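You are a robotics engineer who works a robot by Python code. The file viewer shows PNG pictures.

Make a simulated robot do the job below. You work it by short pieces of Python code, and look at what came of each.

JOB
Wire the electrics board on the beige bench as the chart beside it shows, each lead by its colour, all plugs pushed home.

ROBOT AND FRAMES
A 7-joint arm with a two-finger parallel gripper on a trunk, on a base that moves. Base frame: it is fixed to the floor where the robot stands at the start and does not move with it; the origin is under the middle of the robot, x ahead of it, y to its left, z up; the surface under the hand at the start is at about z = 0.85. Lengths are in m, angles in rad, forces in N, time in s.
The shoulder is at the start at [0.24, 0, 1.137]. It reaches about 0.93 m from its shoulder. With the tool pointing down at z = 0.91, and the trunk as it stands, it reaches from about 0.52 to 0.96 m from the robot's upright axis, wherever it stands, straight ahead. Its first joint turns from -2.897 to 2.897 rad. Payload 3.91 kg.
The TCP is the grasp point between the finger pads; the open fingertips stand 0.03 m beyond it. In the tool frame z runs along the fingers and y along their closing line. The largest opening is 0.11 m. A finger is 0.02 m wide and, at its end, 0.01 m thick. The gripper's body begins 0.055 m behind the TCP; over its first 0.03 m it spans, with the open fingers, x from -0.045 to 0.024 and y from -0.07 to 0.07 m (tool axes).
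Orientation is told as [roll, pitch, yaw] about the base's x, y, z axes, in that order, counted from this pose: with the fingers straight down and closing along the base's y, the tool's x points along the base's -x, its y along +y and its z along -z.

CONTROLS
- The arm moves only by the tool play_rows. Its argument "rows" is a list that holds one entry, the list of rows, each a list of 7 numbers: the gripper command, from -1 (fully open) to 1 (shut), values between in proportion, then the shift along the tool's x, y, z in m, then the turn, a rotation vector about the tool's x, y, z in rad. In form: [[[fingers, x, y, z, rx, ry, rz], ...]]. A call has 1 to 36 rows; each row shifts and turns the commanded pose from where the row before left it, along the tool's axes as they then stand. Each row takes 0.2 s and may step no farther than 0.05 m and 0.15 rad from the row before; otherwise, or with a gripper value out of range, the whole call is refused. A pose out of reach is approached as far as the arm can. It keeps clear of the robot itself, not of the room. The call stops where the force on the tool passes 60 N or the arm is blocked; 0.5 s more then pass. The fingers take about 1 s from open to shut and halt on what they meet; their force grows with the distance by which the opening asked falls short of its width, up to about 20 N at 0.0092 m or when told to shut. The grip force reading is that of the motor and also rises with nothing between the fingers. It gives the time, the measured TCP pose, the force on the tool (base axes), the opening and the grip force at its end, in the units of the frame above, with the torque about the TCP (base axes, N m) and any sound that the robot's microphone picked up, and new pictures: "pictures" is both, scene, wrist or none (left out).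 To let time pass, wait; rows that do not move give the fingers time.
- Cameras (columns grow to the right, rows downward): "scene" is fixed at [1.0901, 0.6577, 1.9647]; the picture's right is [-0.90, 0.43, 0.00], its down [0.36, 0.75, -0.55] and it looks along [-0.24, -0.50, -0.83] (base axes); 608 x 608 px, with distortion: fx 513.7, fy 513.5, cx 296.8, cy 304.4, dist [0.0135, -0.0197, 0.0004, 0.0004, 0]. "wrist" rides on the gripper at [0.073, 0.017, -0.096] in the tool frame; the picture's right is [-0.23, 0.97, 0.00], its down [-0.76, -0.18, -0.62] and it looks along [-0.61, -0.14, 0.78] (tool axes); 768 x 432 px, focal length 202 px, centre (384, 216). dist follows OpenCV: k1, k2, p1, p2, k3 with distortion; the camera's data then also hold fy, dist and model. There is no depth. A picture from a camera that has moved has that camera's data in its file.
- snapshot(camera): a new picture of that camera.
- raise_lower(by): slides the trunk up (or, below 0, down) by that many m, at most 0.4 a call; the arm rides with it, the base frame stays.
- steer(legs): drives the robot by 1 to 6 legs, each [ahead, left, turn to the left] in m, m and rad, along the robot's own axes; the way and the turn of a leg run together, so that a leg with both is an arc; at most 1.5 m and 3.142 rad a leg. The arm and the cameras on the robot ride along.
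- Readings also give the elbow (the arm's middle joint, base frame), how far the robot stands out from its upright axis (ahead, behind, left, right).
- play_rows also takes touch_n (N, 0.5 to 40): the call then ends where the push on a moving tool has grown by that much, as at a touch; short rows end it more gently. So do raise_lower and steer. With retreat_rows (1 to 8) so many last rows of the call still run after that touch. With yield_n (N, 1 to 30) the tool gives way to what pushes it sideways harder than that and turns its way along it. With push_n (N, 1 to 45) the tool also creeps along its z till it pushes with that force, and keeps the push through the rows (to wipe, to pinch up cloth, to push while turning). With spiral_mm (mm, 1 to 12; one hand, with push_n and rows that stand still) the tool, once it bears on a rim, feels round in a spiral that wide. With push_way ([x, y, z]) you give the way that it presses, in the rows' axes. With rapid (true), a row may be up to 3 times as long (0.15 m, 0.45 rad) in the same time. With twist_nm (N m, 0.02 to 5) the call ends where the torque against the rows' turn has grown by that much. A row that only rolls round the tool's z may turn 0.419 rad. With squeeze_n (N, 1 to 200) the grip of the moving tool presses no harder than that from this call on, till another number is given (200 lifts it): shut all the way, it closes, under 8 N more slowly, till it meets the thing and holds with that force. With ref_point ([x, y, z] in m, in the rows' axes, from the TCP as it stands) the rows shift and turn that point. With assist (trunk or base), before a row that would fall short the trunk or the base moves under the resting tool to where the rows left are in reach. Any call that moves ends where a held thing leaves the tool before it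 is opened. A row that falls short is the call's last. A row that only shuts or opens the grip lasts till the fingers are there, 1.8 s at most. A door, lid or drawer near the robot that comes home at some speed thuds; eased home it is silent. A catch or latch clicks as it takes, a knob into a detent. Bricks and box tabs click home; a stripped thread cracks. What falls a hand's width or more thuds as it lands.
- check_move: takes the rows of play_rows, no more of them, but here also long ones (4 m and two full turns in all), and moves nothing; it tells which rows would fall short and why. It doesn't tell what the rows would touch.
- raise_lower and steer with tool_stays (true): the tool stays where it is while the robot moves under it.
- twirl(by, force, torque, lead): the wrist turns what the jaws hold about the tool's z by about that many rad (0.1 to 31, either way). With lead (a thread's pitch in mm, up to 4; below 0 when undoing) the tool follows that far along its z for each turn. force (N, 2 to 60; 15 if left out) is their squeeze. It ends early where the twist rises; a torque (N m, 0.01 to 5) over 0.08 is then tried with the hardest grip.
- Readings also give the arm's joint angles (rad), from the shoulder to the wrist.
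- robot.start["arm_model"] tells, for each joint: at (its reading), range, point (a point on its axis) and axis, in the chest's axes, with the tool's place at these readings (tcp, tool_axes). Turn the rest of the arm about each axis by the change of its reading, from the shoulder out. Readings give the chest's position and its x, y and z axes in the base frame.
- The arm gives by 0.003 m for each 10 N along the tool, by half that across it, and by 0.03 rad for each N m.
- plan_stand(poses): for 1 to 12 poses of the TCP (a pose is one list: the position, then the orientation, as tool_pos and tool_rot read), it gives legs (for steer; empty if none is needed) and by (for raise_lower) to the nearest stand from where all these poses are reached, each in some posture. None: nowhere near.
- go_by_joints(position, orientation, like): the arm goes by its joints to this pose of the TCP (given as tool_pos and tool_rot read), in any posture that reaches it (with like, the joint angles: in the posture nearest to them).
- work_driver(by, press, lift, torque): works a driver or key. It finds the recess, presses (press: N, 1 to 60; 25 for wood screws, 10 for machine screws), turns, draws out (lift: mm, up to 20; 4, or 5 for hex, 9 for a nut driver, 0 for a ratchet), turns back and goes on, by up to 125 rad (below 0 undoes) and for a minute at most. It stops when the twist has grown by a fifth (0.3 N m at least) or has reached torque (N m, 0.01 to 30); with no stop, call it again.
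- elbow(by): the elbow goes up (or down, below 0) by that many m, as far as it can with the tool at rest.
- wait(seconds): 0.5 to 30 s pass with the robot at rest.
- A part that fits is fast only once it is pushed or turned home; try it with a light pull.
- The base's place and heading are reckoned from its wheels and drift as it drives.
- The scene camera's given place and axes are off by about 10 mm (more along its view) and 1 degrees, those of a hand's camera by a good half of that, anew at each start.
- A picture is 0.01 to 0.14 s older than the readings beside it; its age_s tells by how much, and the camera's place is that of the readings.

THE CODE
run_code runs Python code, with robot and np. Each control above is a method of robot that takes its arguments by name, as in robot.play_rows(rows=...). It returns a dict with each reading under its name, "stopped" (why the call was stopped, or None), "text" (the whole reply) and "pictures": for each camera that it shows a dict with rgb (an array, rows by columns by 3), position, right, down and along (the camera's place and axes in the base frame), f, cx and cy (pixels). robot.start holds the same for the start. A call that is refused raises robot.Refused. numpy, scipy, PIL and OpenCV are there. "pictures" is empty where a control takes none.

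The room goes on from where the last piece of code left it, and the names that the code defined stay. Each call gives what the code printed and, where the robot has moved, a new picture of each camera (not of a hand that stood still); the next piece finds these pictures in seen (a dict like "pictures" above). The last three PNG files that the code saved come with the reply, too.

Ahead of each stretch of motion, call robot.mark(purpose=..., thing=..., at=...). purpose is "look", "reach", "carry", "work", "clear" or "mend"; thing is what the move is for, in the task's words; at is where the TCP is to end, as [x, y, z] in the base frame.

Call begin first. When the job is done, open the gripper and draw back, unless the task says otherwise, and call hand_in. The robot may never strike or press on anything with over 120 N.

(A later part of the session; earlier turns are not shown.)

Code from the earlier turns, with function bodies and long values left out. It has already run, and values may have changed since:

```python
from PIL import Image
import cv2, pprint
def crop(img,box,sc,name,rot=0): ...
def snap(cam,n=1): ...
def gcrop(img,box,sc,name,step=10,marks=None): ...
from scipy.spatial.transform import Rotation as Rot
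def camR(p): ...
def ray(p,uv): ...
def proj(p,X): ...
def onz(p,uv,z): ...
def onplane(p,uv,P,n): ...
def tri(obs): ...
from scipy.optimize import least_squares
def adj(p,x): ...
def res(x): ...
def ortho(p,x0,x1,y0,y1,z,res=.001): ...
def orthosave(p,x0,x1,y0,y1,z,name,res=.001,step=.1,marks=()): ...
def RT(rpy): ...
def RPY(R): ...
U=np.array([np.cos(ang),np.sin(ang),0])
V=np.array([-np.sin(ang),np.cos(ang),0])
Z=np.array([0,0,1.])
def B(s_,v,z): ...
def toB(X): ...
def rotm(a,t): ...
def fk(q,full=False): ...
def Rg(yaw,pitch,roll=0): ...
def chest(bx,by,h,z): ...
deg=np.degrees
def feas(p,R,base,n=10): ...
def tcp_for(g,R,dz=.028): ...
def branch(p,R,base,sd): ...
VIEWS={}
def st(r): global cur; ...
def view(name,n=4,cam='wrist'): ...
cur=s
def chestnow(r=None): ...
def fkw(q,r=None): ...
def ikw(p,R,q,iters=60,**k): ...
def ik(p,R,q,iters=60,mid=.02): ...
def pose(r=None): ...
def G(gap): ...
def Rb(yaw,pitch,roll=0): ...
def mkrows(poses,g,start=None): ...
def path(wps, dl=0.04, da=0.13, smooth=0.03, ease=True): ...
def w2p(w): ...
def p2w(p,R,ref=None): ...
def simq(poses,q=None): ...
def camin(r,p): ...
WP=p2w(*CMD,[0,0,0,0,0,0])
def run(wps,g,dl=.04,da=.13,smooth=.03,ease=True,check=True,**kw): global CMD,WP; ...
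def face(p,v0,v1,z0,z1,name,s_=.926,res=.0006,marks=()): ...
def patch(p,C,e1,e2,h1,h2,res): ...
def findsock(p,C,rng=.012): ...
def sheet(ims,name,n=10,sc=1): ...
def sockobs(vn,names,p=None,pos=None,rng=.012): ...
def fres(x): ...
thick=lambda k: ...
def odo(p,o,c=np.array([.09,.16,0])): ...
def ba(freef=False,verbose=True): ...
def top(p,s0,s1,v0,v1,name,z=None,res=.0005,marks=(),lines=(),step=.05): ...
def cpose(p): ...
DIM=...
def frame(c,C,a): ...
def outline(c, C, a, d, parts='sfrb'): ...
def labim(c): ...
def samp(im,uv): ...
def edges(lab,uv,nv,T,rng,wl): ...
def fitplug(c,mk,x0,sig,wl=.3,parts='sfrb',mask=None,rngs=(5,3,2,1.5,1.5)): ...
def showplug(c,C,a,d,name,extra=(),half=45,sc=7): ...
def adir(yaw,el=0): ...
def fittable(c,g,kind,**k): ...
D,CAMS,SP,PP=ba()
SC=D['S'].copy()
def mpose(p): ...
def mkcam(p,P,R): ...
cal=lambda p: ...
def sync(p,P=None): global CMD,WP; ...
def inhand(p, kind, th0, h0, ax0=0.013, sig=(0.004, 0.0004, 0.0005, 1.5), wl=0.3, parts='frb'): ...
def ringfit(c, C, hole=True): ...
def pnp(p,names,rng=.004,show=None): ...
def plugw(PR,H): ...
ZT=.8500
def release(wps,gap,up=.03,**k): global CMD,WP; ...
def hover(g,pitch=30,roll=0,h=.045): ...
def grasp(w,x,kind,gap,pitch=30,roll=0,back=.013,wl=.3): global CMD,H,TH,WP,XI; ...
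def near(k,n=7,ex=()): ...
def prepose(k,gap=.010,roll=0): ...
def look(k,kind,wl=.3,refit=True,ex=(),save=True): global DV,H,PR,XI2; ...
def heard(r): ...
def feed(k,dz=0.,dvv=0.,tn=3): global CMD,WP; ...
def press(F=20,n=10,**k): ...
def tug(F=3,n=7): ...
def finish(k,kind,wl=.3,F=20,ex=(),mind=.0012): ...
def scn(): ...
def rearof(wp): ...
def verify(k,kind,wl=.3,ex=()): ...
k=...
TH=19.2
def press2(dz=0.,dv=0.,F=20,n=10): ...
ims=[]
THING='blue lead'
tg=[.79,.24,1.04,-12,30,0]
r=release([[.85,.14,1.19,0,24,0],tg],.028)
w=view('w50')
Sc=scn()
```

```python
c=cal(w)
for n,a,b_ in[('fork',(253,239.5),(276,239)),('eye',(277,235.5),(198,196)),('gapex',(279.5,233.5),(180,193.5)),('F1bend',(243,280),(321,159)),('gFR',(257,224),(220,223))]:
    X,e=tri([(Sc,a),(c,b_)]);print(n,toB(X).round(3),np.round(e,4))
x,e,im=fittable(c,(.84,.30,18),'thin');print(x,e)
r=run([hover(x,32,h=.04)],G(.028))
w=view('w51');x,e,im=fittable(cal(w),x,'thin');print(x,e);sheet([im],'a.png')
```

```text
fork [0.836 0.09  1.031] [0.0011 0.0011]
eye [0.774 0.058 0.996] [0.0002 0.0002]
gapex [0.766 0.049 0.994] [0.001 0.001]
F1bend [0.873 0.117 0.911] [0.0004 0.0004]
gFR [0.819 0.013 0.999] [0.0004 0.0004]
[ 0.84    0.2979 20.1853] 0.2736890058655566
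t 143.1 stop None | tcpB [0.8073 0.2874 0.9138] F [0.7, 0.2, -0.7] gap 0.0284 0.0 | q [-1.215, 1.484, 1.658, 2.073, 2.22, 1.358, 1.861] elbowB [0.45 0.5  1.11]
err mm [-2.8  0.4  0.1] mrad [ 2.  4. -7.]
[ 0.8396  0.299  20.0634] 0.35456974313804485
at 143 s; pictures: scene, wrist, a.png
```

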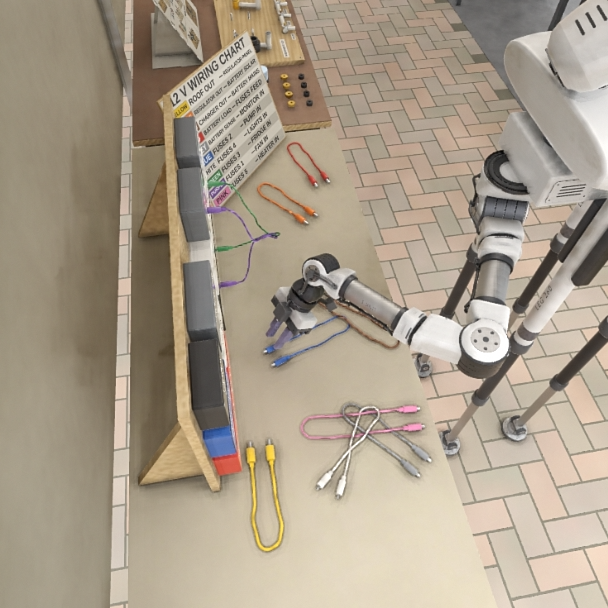

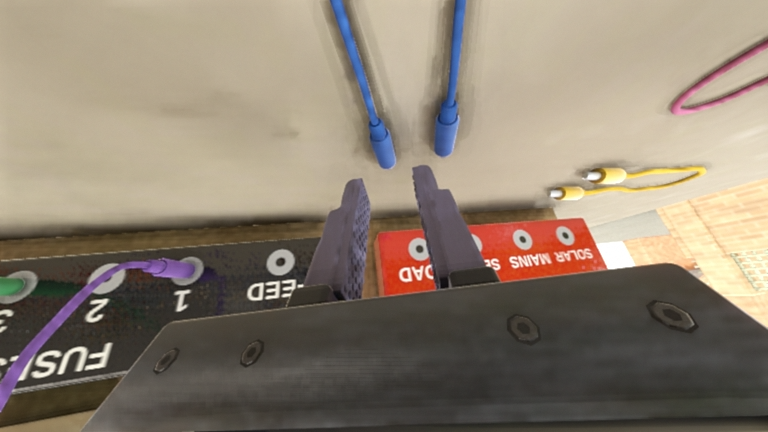

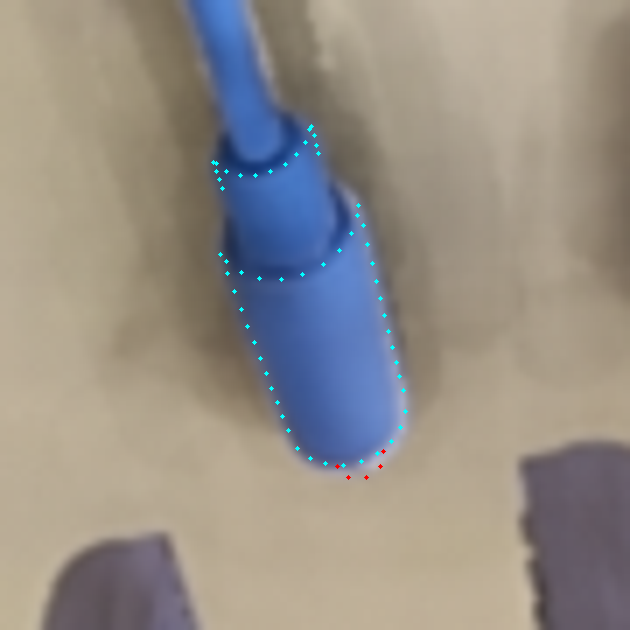

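```python
DIM['thin']['Lp']=.0097
w=grasp(w,x,'thin',.028,pitch=32)
if w is not None and .011<cur['finger_gap']<.014:
    k='F2';RO=-25;pre=prepose(k,roll=RO)
    wp=[[.815,.28,.90,17,TH,-3],[.775,.17,.915,5,TH,-20],[.785,.10,.91,0,TH,RO]]
    print(simq(path([WP]+wp+[pre]))[::3].round(2))
    robot.mark(purpose='carry',thing=THING,at=list(w2p(pre)[0]))
    r=run(wp,1,dl=.03,da=.12,smooth=.02)
    Sc=scn();gcrop(Sc['rgb'],(195,170,365,380),6,'b.png',10)
```

```text
t 146.4 stop stopped in row 14: the force on the tool changed by as much as was asked; the commanded pose now lies on the row's line, as far along as the tool got | tcpB [0.8141 0.2881 0.8805] F [-0.2, -0.1, -1.1] gap 0.0284 0.0 | q [-1.199, 1.449, 1.721, 2.033, 2.281, 1.311, 1.852] elbowB [0.45 0.5  1.09]
tip height 0.0067 expected 0.0067
t 147.1 stop None | tcpB [0.8141 0.288  0.8807] F [-0.1, -0.4, 0.3] gap 0.0123 19.7 | q [-1.199, 1.449, 1.721, 2.033, 2.281, 1.311, 1.852] elbowB [0.45 0.5  1.09]
inhand [ 0.0134 -0.0004 -0.0001 30.8757] 0.45 WP [ 0.8283  0.2927  0.8569 19.6476 31.8576  0.0753]
[[-1.21  1.47  1.69  2.07  2.24  1.3   1.85  0.    0.45  0.5   1.1 ]
 [-1.28  1.43  1.61  2.26  2.12  1.16  1.87  0.    0.42  0.51  1.09]
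 [-1.08  1.36  1.6   2.16  2.11  1.06  1.86  0.    0.49  0.47  1.06]
 [-0.85  1.39  1.56  1.85  2.04  0.99  1.95  0.    0.55  0.42  1.07]]
t 149.4 stop None | tcpB [0.7718 0.1088 0.9302] F [0.3, 0.6, -0.2] gap 0.0122 20.5 | q [-1.15, 1.311, 1.592, 2.238, 2.129, 1.103, 1.873] elbowB [0.46 0.48 1.04]
err mm [ 1.6 -1.2 -1.4] mrad [-4. -3.  3.]
at 149 s; pictures: scene, wrist, a.png, b.png
```

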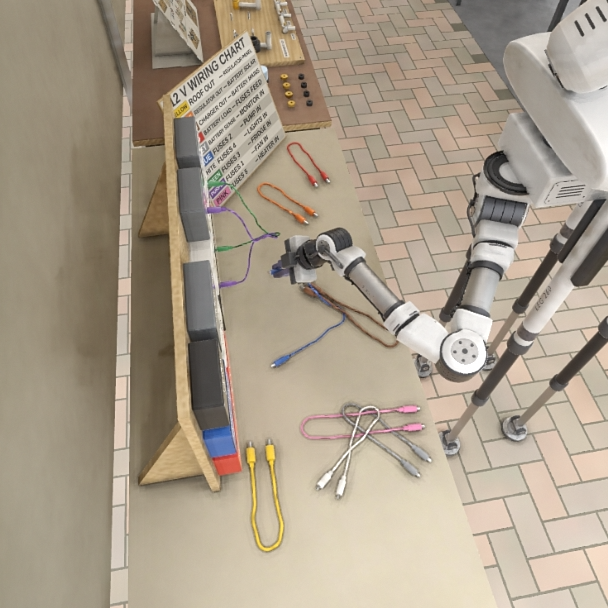

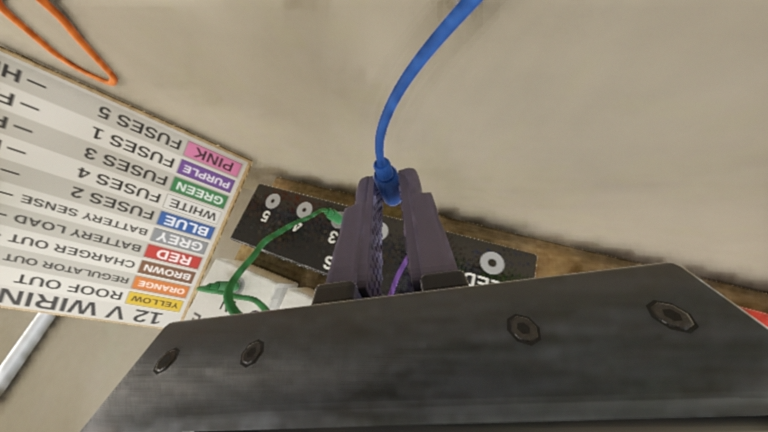

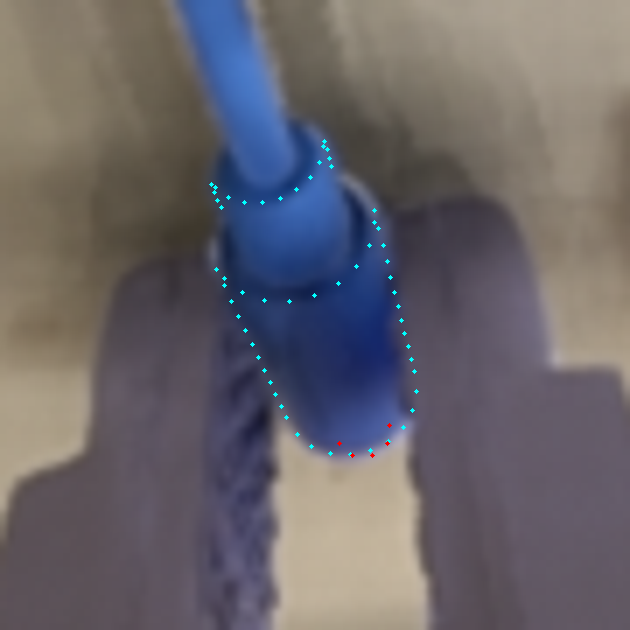

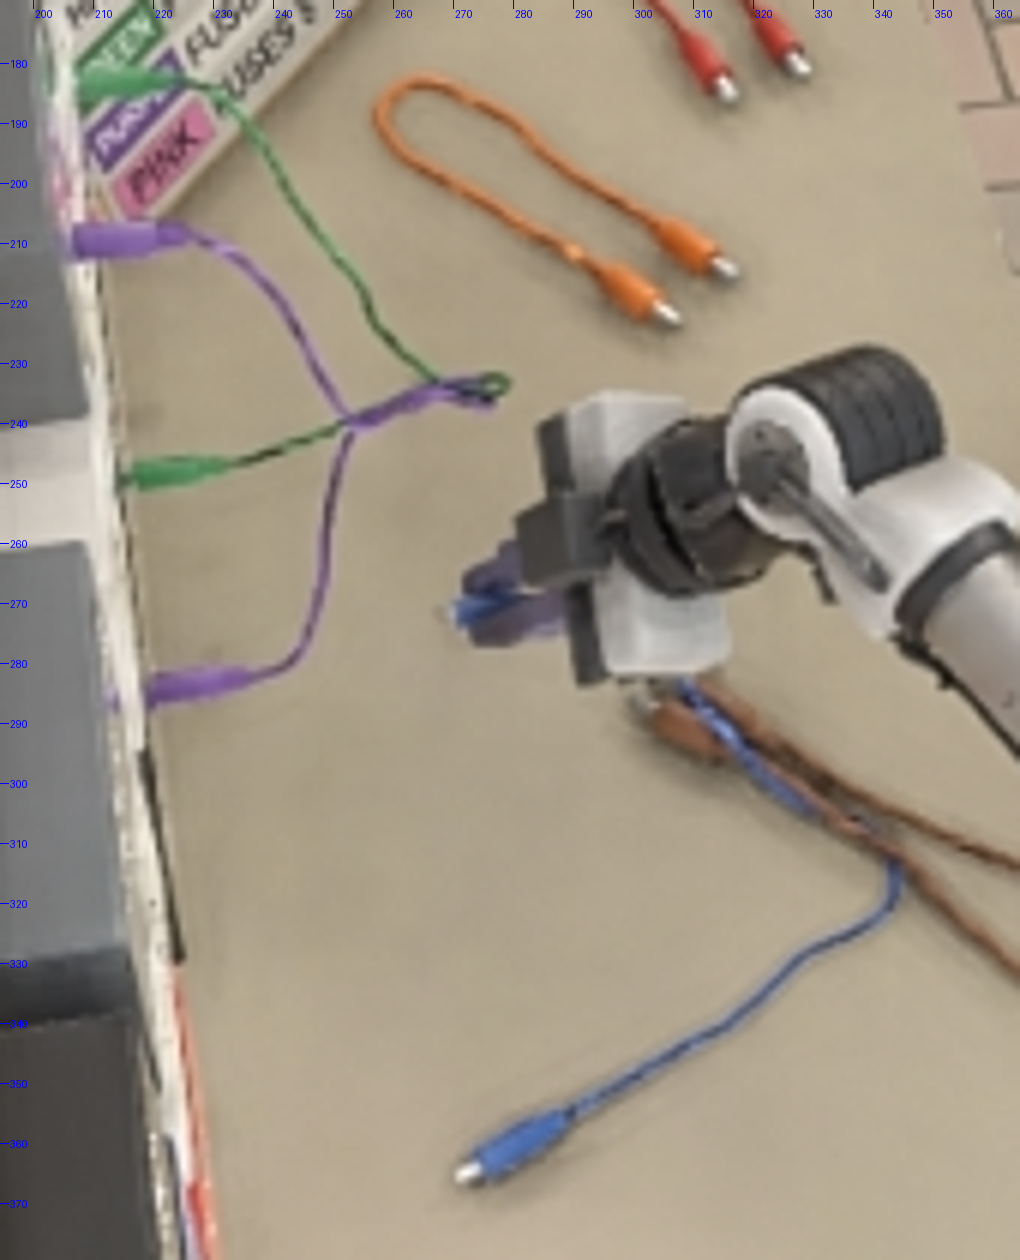

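```python
r=run([[.865,.064,pre[2],0,TH,RO],[.88,pre[1],pre[2],0,TH,RO],pre],1,dl=.01,smooth=.01,touch_n=5,ease=False)
w=look(k,'thin')
Sc=scn();gcrop(Sc['rgb'],(195,170,365,380),6,'c.png',10)
```

```text
t 154.6 stop None | tcpB [0.8838 0.072  0.9309] F [-0.8, -0.3, 0.6] gap 0.0122 19.7 | q [-0.86, 1.339, 1.522, 1.843, 2.058, 1.035, 1.979] elbowB [0.54 0.42 1.06]
err mm [1.1 1.9 0. ] mrad [-4. -3.  3.]
pnp d mm [ 1.2  0.1 -1.7] mrad [-11.3  -2.5   0.8] {'F4': [0.0, 0.1], 'FEED': [0.0, -0.1]}
inhand change [ 0.1  0.  -0.3 -2.5] 0.47 | tip-socket mm [-7.4  1.2 -0.9] shoulder [-17.1   1.   -1.4] axis [0.9978 0.0305 0.0587]
at 155 s; pictures: scene, wrist, b.png, a.png, c.png
```

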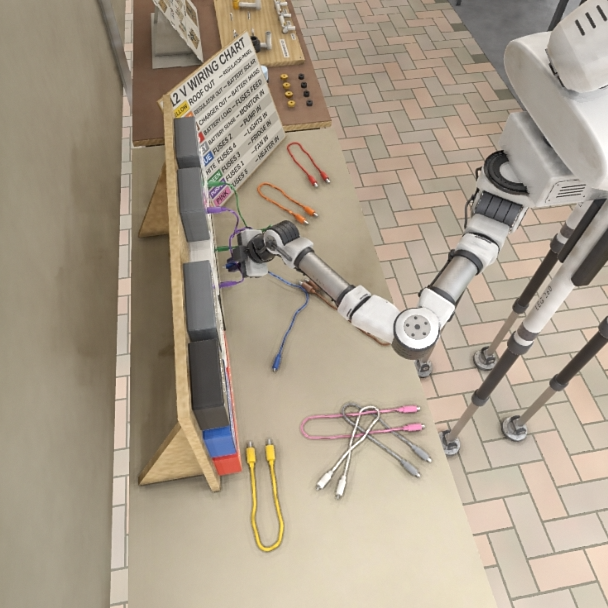

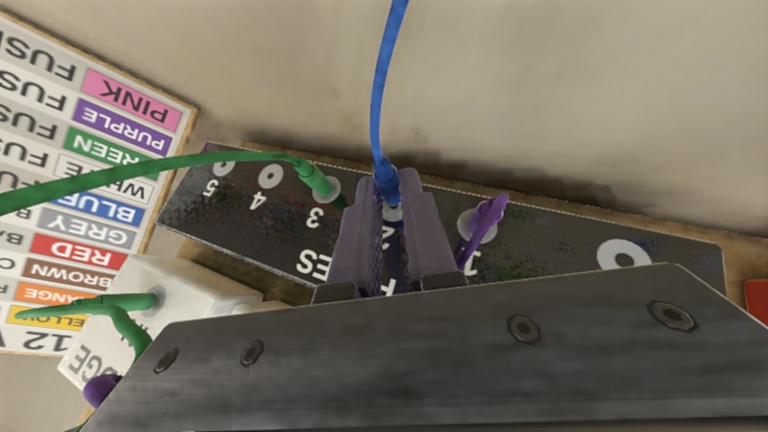

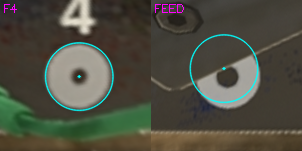

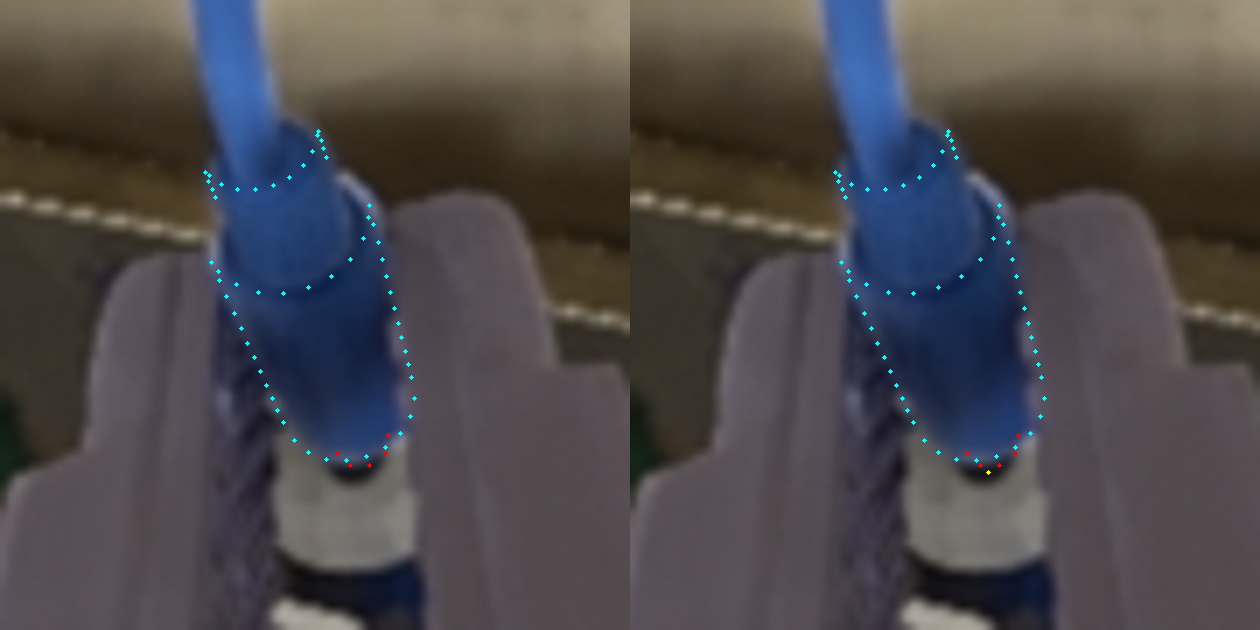

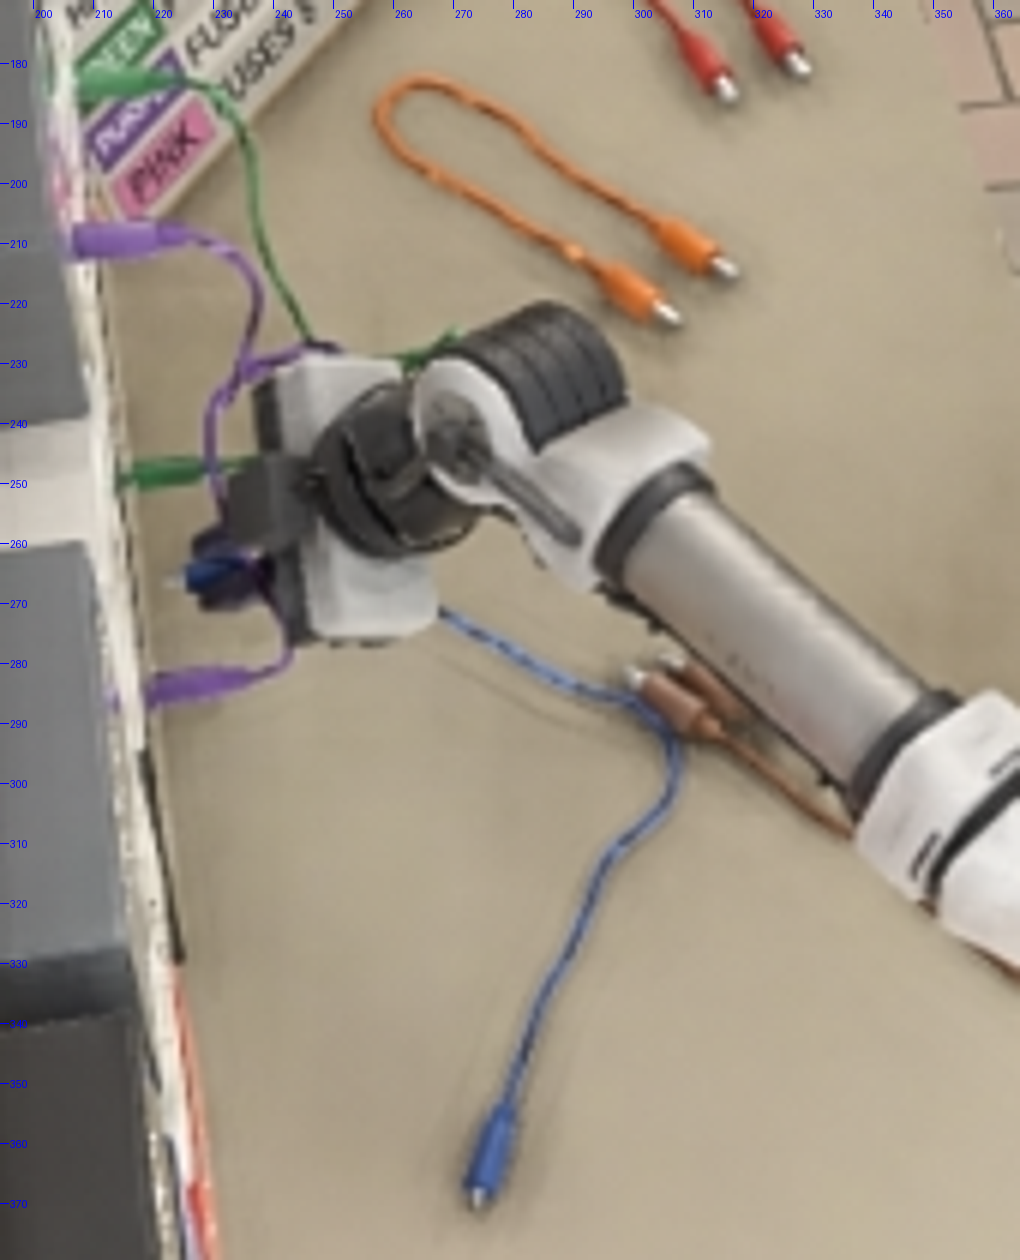

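```python
RR=.013
PH=np.linspace(0,2*np.pi,72,endpoint=False);NV=np.c_[np.cos(PH),np.sin(PH)]
def ringpts(c,C,freeR=False):
    rs=np.arange(.004,.0201,.0002);dirs=-V*NV[:,:1]-Z*NV[:,1:]
    P=C+dirs[:,None,:]*rs[None,:,None];uv=proj(c,P.reshape(-1,3)).reshape(72,len(rs),2)
    inside=(uv[...,0]>2)&(uv[...,0]<765)&(uv[...,1]>2)&(uv[...,1]<322-(uv[...,0]-166)*.115-3)
    L=cv2.remap(labim(c),uv[...,0].astype(np.float32),uv[...,1].astype(np.float32),cv2.INTER_CUBIC)
    pxmm=np.linalg.norm(uv[:,-1]-uv[:,0],axis=1)/16
    pts=[];ii=[]
    for i in range(72):
        h=int(np.clip(round(1.3/pxmm[i]/.2),3,12));g=np.zeros(len(rs));g[h:-h]=np.linalg.norm(L[i,2*h:]-L[i,:-2*h],axis=1)
        g[(rs<.0095)|(rs>.0165)]=0;j=g.argmax()
        if g[j]<5 or not inside[i,max(0,j-12):j+12].all():continue
        a,b=L[i,max(0,j-h-5)],L[i,min(len(rs)-1,j+h+3)]
        if np.hypot(a[1],a[2]-4)>11 or a[0]<28:continue
        lo,hi=max(h,j-2*h),min(len(rs)-h,j+2*h+1);g2=np.linalg.norm(L[i,lo+h:hi+h]-L[i,lo-h:hi-h],axis=1);wg=np.clip(g2-.6*g[j],0,None)
        pts.append(NV[i]*(wg*rs[lo:hi]).sum()/wg.sum());ii.append(i)
    if len(pts)<12:return None
    pts=np.array(pts);gx=np.arange(-.003,.00301,.0001);CX,CY=np.meshgrid(gx,gx)
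    d=np.hypot(pts[:,0,None,None]-CX,pts[:,1,None,None]-CY)-RR
    sc=np.exp(-.5*(d/.00025)**2).sum(0);j=np.unravel_index(sc.argmax(),sc.shape);inl=np.abs(d[:,j[0],j[1]])<.0005
    if inl.sum()<12:return None
    p=pts[inl];X=C-V*p[:,:1]-Z*p[:,1:]
    return proj(c,X),np.array([CX[j],CY[j]]),p
# ring radius from a clean picture
c=cal(VIEWS['w6']);c=mkcam(VIEWS['w6'],*pnp(VIEWS['w6'],['F5','F4','F2','F1','FEED'])[0])
for kk in['F5','F4','F2','F1','FEED','F3']:
    o=ringpts(c,SP[kk])
    if o:f=least_squares(lambda y:np.hypot(o[2][:,0]-y[0],o[2][:,1]-y[1])-y[2],[0,0,.013]);print(kk,len(o[2]),f.x*1000)
c=mkcam(VIEWS['w50'],*mpose(VIEWS['w50']))
for kk in['MONITOR','PUMP','LOAD','SENSE','REGOUT']:
    o=ringpts(c,SP[kk])
    if o:f=least_squares(lambda y:np.hypot(o[2][:,0]-y[0],o[2][:,1]-y[1])-y[2],[0,0,.013]);print(kk,len(o[2]),f.x*1000)
```

```text
pnp d mm [0.1 0.8 0.4] mrad [-0.  -0.  -1.1] {'F5': [0.0, -0.0], 'F4': [-0.1, 0.0], 'F2': [-0.1, 0.0], 'F1': [0.4, -0.1], 'FEED': [-0.1, 0.0]}
F5 52 [-0.2487 -0.2335 12.7634]
F4 72 [-0.189  -0.1574 12.7505]
F2 63 [ 0.0631 -0.0904 12.7592]
F1 53 [ 0.5243 -0.2081 12.7829]
FEED 46 [ 0.317  -0.3139 12.8251]
F3 19 [-0.0238 -0.283  12.5922]
MONITOR 42 [ 1.0216 -0.3624 12.6659]
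PUMP 35 [ 1.0431 -0.1722 12.6056]
LOAD 72 [ 0.7157  0.3317 13.0222]
SENSE 72 [ 0.7351  0.2713 12.9568]
REGOUT 72 [ 0.6875 -0.2454 12.778 ]
at 155 s; pictures: none, as the robot has not moved
```

```python
RR=.0128
def pnp(p,names,rng=.004,show=None):
    P,R=mpose(p);c=mkcam(p,P,R);ob={}
    for k in names:
        uv=proj(c,SP[k])
        if not(5<uv[0]<763 and 5<uv[1]<325 and ((SP[k]-c['position'])@c['along'])>.03):continue
        o=ringpts(c,SP[k])
        if o is not None:ob[k]=o[0]
    def pz(x):return P+x[:3],Rot.from_rotvec(x[3:]).as_matrix()@R
    def rk(cc,k):
        uv=ob[k];d=np.c_[(uv-[cc['cx'],cc['cy']])/cc['f'],np.ones(len(uv))]@camR(cc).T;o=cc['position']
        C=SP[k]+U*.0003;X=o+d*(((C-o)@U)/(d@U))[:,None];dist=np.linalg.norm(C-o)
        return (np.linalg.norm(X-C,axis=1)-RR)/(.0005*(dist/.15)**1.3)
    def res(x):
        cc=mkcam(p,*pz(x));return np.concatenate([rk(cc,k) for k in ob]+[x[:3]/.0008,x[3:]/.0015])
    f=least_squares(res,np.zeros(6),x_scale=.001,loss='cauchy',f_scale=1.5);cc=mkcam(p,*pz(f.x))
    print('pnp d mm',(toB(f.x[:3])*1000).round(1),'mrad',(toB(f.x[3:])*1000).round(1),{k:(len(ob[k]),round(float(np.sqrt(np.mean(rk(cc,k)**2))),1)) for k in ob})
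    return pz(f.x),ob
def near(k,n=9,ex=()):
    return sorted([j for j in SP if j not in ex],key=lambda j:np.linalg.norm(SP[j]-SP[k]))[:n]
# test on the older picture
PRt,_=pnp(VIEWS['w6'],near('F3'));print(toB(PRt[0]-mpose(VIEWS['w6'])[0]))
w=look(k,'thin')
```

```text
pnp d mm [-0.   0.7  0.4] mrad [ 0.3  0.2 -0.8] {'F3': (17, 0.4), 'F2': (68, 0.2), 'F4': (71, 0.1), 'F5': (70, 0.1), 'F1': (70, 0.3), 'FEED': (72, 0.2)}
[-0.      0.0007  0.0004]
pnp d mm [0.7 1.2 0.4] mrad [-0.6  2.9 -1.8] {'F3': (53, 0.2), 'F1': (43, 0.3), 'F4': (71, 0.1), 'FEED': (40, 0.2), 'F5': (41, 0.1), 'FRIDGE': (42, 0.3)}
inhand change [-0.   0.1 -0.2 -1.4] 0.46 | tip-socket mm [-8.3  2.5  0.5] shoulder [-18.    2.3   0.2] axis [0.9992 0.019  0.0361]
at 155 s; pictures: a.png
```

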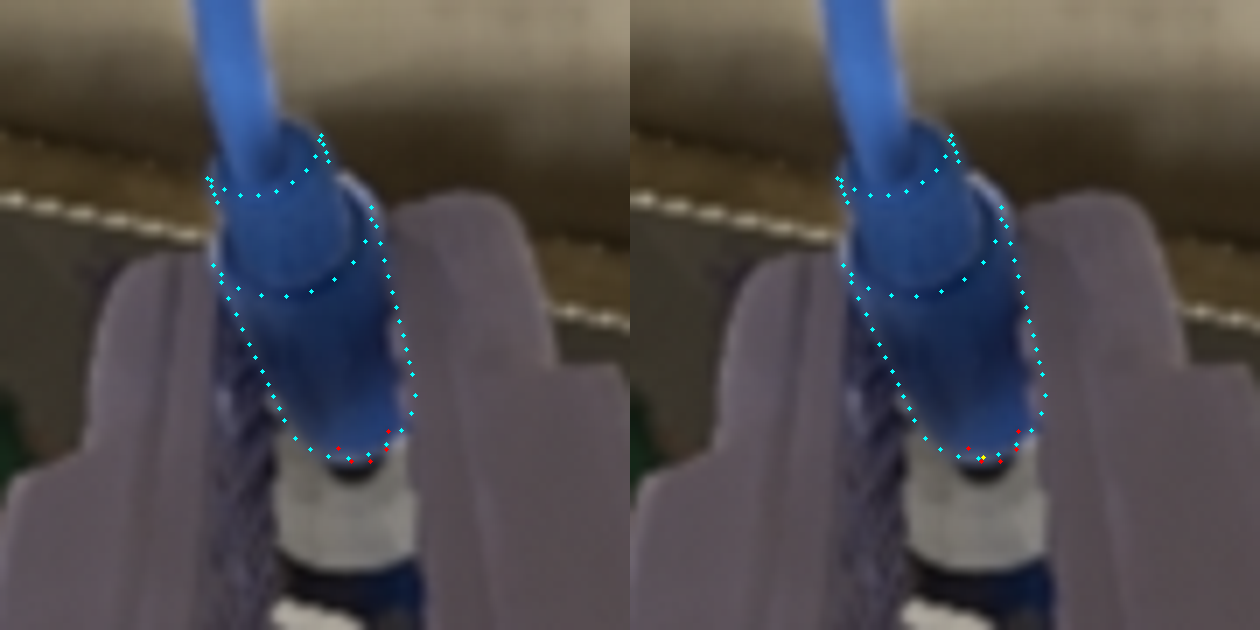

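```python
r=feed(k,dz=-.0003,dvv=-.0004);ok=finish(k,'thin',mind=.001)
```

```text
t 156.9 stop stopped in row 9: the force on the tool changed by as much as was asked; the commanded pose now lies on the row's line, as far along as the tool got | tcpB [0.8928 0.0697 0.9309] F [-0.1, 0.6, -0.3] gap 0.0122 19.7 | q [-0.841, 1.342, 1.518, 1.81, 2.049, 1.028, 1.993] elbowB [0.55 0.42 1.06]
pnp d mm [ 0.2  0.6 -0. ] mrad [-1.5  2.6 -2.9] {'F2': (13, 0.3), 'F3': (54, 0.2), 'F1': (43, 0.4), 'F4': (72, 0.1), 'FEED': (39, 0.3), 'F5': (58, 0.2), 'FRIDGE': (35, 0.3)}
inhand change [ 0.3  0.1  0.1 -0.8] 0.48 | tip-socket mm [1.  0.2 0.1] shoulder [-8.7  0.1 -0.2] axis [0.9995 0.0153 0.0275]
t 159.1 stop None | tcpB [0.9031 0.0706 0.9315] F [-18.0, 7.9, 0.6] gap 0.0122 20.8 | q [-0.815, 1.349, 1.511, 1.756, 2.009, 1.023, 2.033] elbowB [0.55 0.41 1.06]
  press: F [-19.5   2.8   0.6] heard snap []
pnp d mm [ 0.3  0.5 -0.2] mrad [ 0.2  1.6 -3. ] {'F3': (55, 0.2), 'F1': (42, 0.4), 'F4': (72, 0.1), 'FEED': (39, 0.3), 'F5': (72, 0.2), 'FRIDGE': (34, 0.3)}
inhand change [ 0.4  0.   0.1 -1.3] 0.5 | tip-socket mm [10.9  0.1 -0.1] shoulder [ 1.2 -0.  -0.3] axis [0.9997 0.0118 0.0204]
t 160.7 stop None | tcpB [0.9005 0.0706 0.9304] F [2.3, -1.6, -0.2] gap 0.0122 20.2 | q [-0.827, 1.346, 1.517, 1.78, 2.04, 1.014, 2.007] elbowB [0.56 0.41 1.06]
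  pull: F [ 2.6 -0.9 -0.2] heard None
pnp d mm [ 0.8 -0.8  0.4] mrad [-2.6  3.2 -3.5] {'F3': (50, 0.2), 'F1': (38, 0.4), 'F4': (70, 0.1), 'FEED': (39, 0.3), 'F5': (69, 0.1), 'FRIDGE': (37, 0.3)}
inhand change [ 0.3  0.   0.1 -1.5] 0.54 | tip-socket mm [9.3 0.2 0.1] shoulder [-0.4  0.  -0.3] axis [0.9989 0.0205 0.0411]
F2 HOLDS
at 161 s; pictures: scene, wrist, a.png
```

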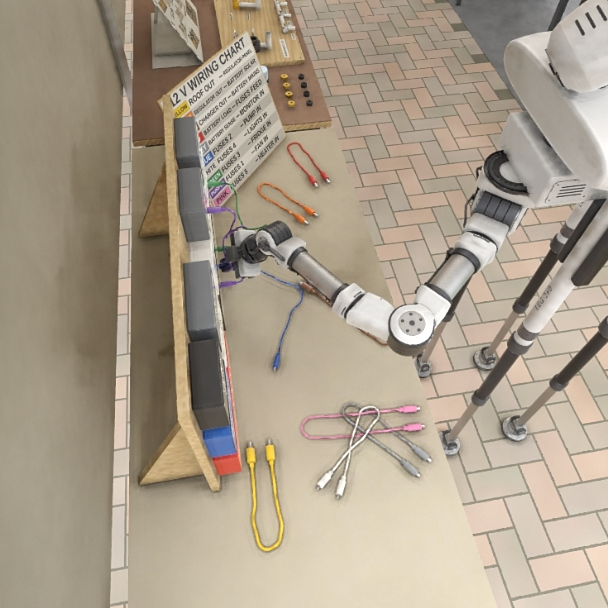

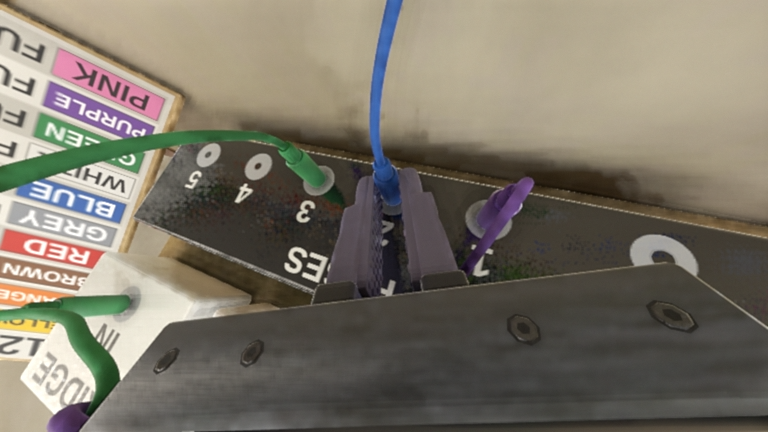

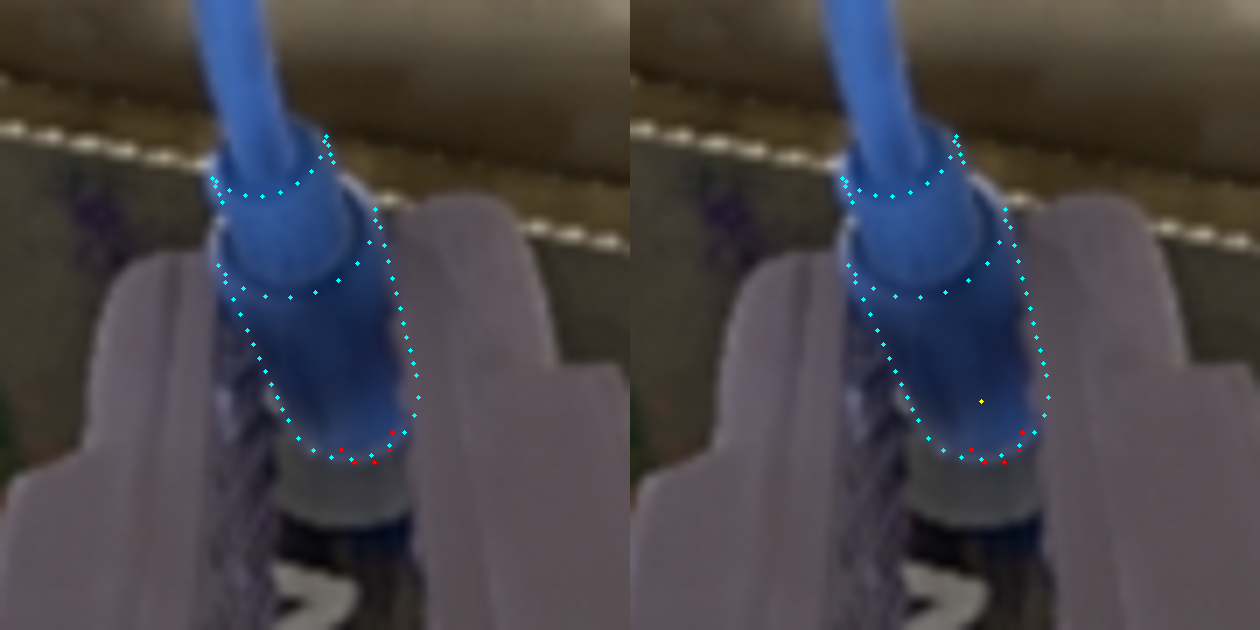

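```python
def sceneplug(Sc,g,kind,wl=.3):
    d=DIM[kind];mk=lambda x:(B(x[0],x[1],ZT+d['r']),adir(x[2]),d)
    x,e=fitplug(Sc,mk,g,np.array([.006,.006,10]),wl=wl,parts='sb',rngs=(2,1.5,1.2));return x,e
def pix2g(Sc,tip,rear,kind):
    d=DIM[kind];a=toB(onz(Sc,tip,ZT+d['r']));b_=toB(onz(Sc,rear,ZT+d['r']));u=(a-b_)/np.linalg.norm(a-b_)
    return (*(a-u*d['Lp'])[:2],deg(np.arctan2(u[1],u[0])))
Sc=scn();top(Sc,.6,.96,.1,.45,'b.png',res=.0004)
g=pix2g(Sc,(274,372),(279,353),'thin');print(g)
robot.mark(purpose='reach',thing=THING,at=list(w2p(hover(g,h=.007))[0]))
r=release([[.83,.085,.925,0,TH,RO],[.775,.14,.93,8,TH,-20],[.77,.26,.94,45,30,-5],hover(g)],.028,up=.016,smooth=.015)
w=view('w60');x,e,im=fittable(cal(w),g,'thin');print(x,e);sheet([im],'a.png')
```

```text
(np.float64(0.8263934338941583), np.float64(0.35356452767990126), np.float64(68.44026056118474))
t 164.5 stop None | tcpB [0.8144 0.3245 0.9208] F [0.3, 0.6, 0.3] gap 0.0282 0.0 | q [-1.021, 1.52, 1.651, 1.831, 2.115, 1.735, 1.15] elbowB [0.51 0.47 1.12]
err mm [-0.6 -0.2  1.6]
[ 0.8263  0.3487 70.4182] 0.3482444898795951
at 165 s; pictures: scene, wrist, b.png, a.png
```

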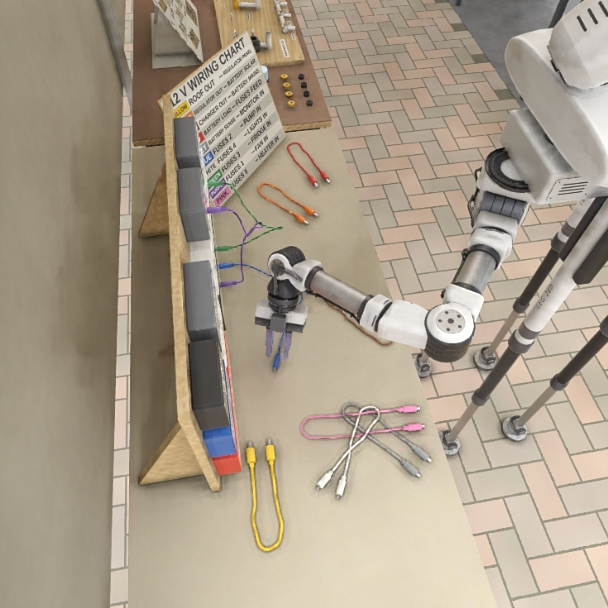

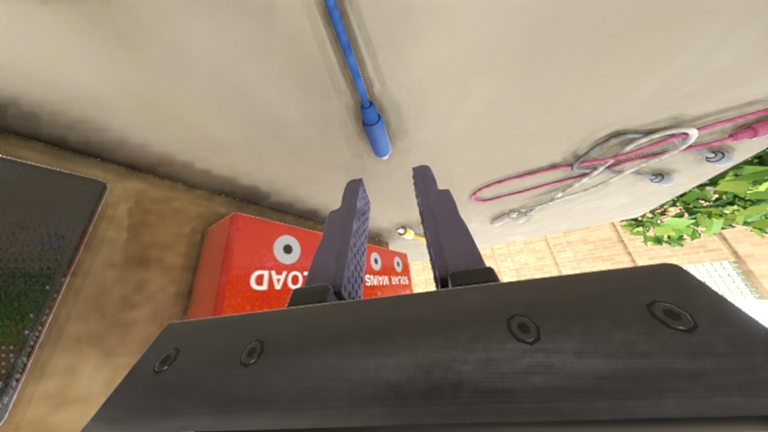

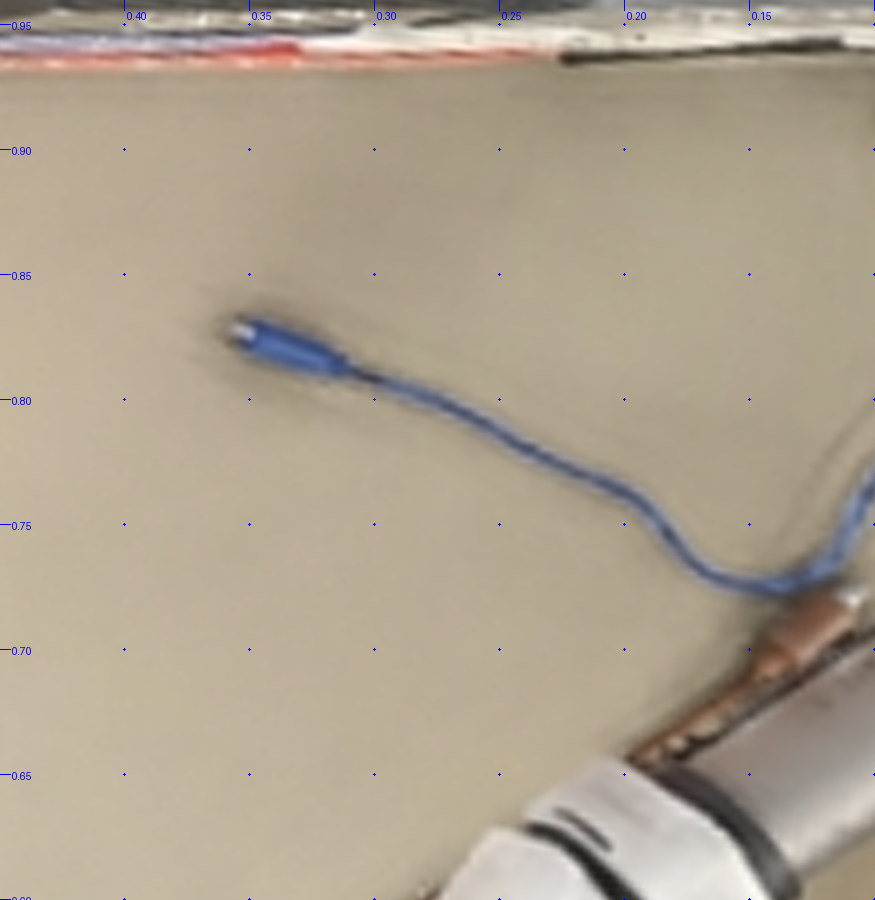

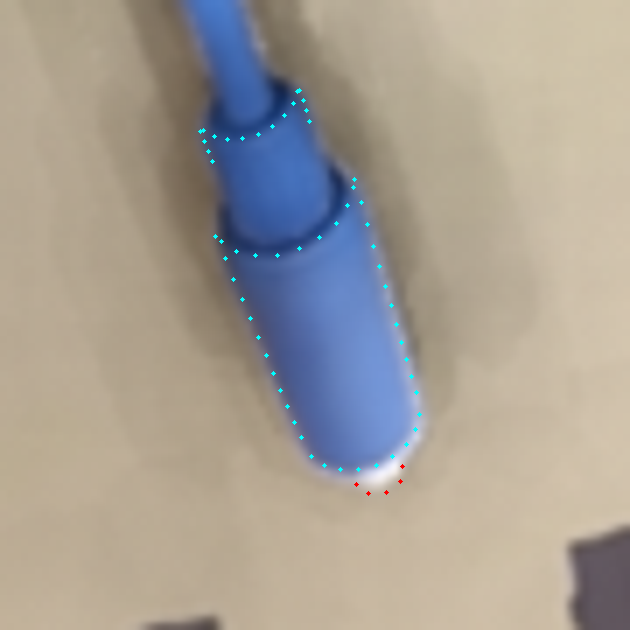

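```python
w=grasp(w,x,'thin',.028)
if w is not None and .011<cur['finger_gap']<.014:
    k='PUMP';RO=-10;pre=prepose(k,roll=RO)
    wp=[[.82,.32,.90,65,TH,0],[.815,.235,1.0,22,TH,-7],[.86,pre[1],pre[2],0,TH,RO],pre]
    print(simq(path([WP]+wp))[::5].round(2))
    robot.mark(purpose='carry',thing=THING,at=list(w2p(pre)[0]))
    r=run(wp,1,dl=.03,da=.12,smooth=.02)
    w=look(k,'thin')
```

```text
t 168.1 stop stopped in row 15: the force on the tool changed by as much as was asked; the commanded pose now lies on the row's line, as far along as the tool got | tcpB [0.8158 0.3221 0.8814] F [-0.3, 0.8, -0.1] gap 0.0282 0.2 | q [-1.0, 1.475, 1.714, 1.796, 2.159, 1.693, 1.11] elbowB [0.51 0.46 1.11]
tip height 0.0071 expected 0.0065
t 168.8 stop None | tcpB [0.8183 0.3217 0.881 ] F [-0.1, -0.2, 0.3] gap 0.0124 20.3 | q [-0.998, 1.475, 1.712, 1.792, 2.159, 1.693, 1.11] elbowB [0.51 0.46 1.1 ]
inhand [ 0.0119  0.001   0.     29.387 ] 0.37 WP [ 0.8224  0.3345  0.8563 69.9834 29.7948  0.1469]
[[-1.    1.52  1.71  1.83  2.12  1.68  1.12  0.    0.51  0.46  1.12]
 [-1.12  1.69  1.56  2.09  1.98  1.44  1.52  0.    0.48  0.49  1.19]
 [-1.    1.67  1.41  1.87  1.74  1.24  2.18  0.    0.51  0.46  1.19]]
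t 172.1 stop None | tcpB [0.8849 0.1791 1.0634] F [0.8, -0.4, -0.8] gap 0.0124 20.3 | q [-0.953, 1.618, 1.349, 1.791, 1.77, 1.312, 2.225] elbowB [0.52 0.45 1.16]
err mm [0.1 0.2 1.6] mrad [ 1. -2.  7.]
pnp d mm [-0.1 -0.2 -0. ] mrad [ 0.9  0.1 -0.4] {'PUMP': (16, 1.1), 'FEED': (71, 0.2), 'F1': (20, 0.3), 'LIGHTS': (47, 0.3), 'F2': (44, 0.2), 'MONITOR': (61, 0.3), 'LOAD': (71, 0.1), 'F3': (18, 0.2)}
inhand change [-0.1  0.   0.  -0.4] 0.58 | tip-socket mm [-10.5   0.5   1.2] shoulder [-20.2   0.4   1. ] axis [0.9999 0.0085 0.0137]
at 172 s; pictures: scene, wrist, a.png
```

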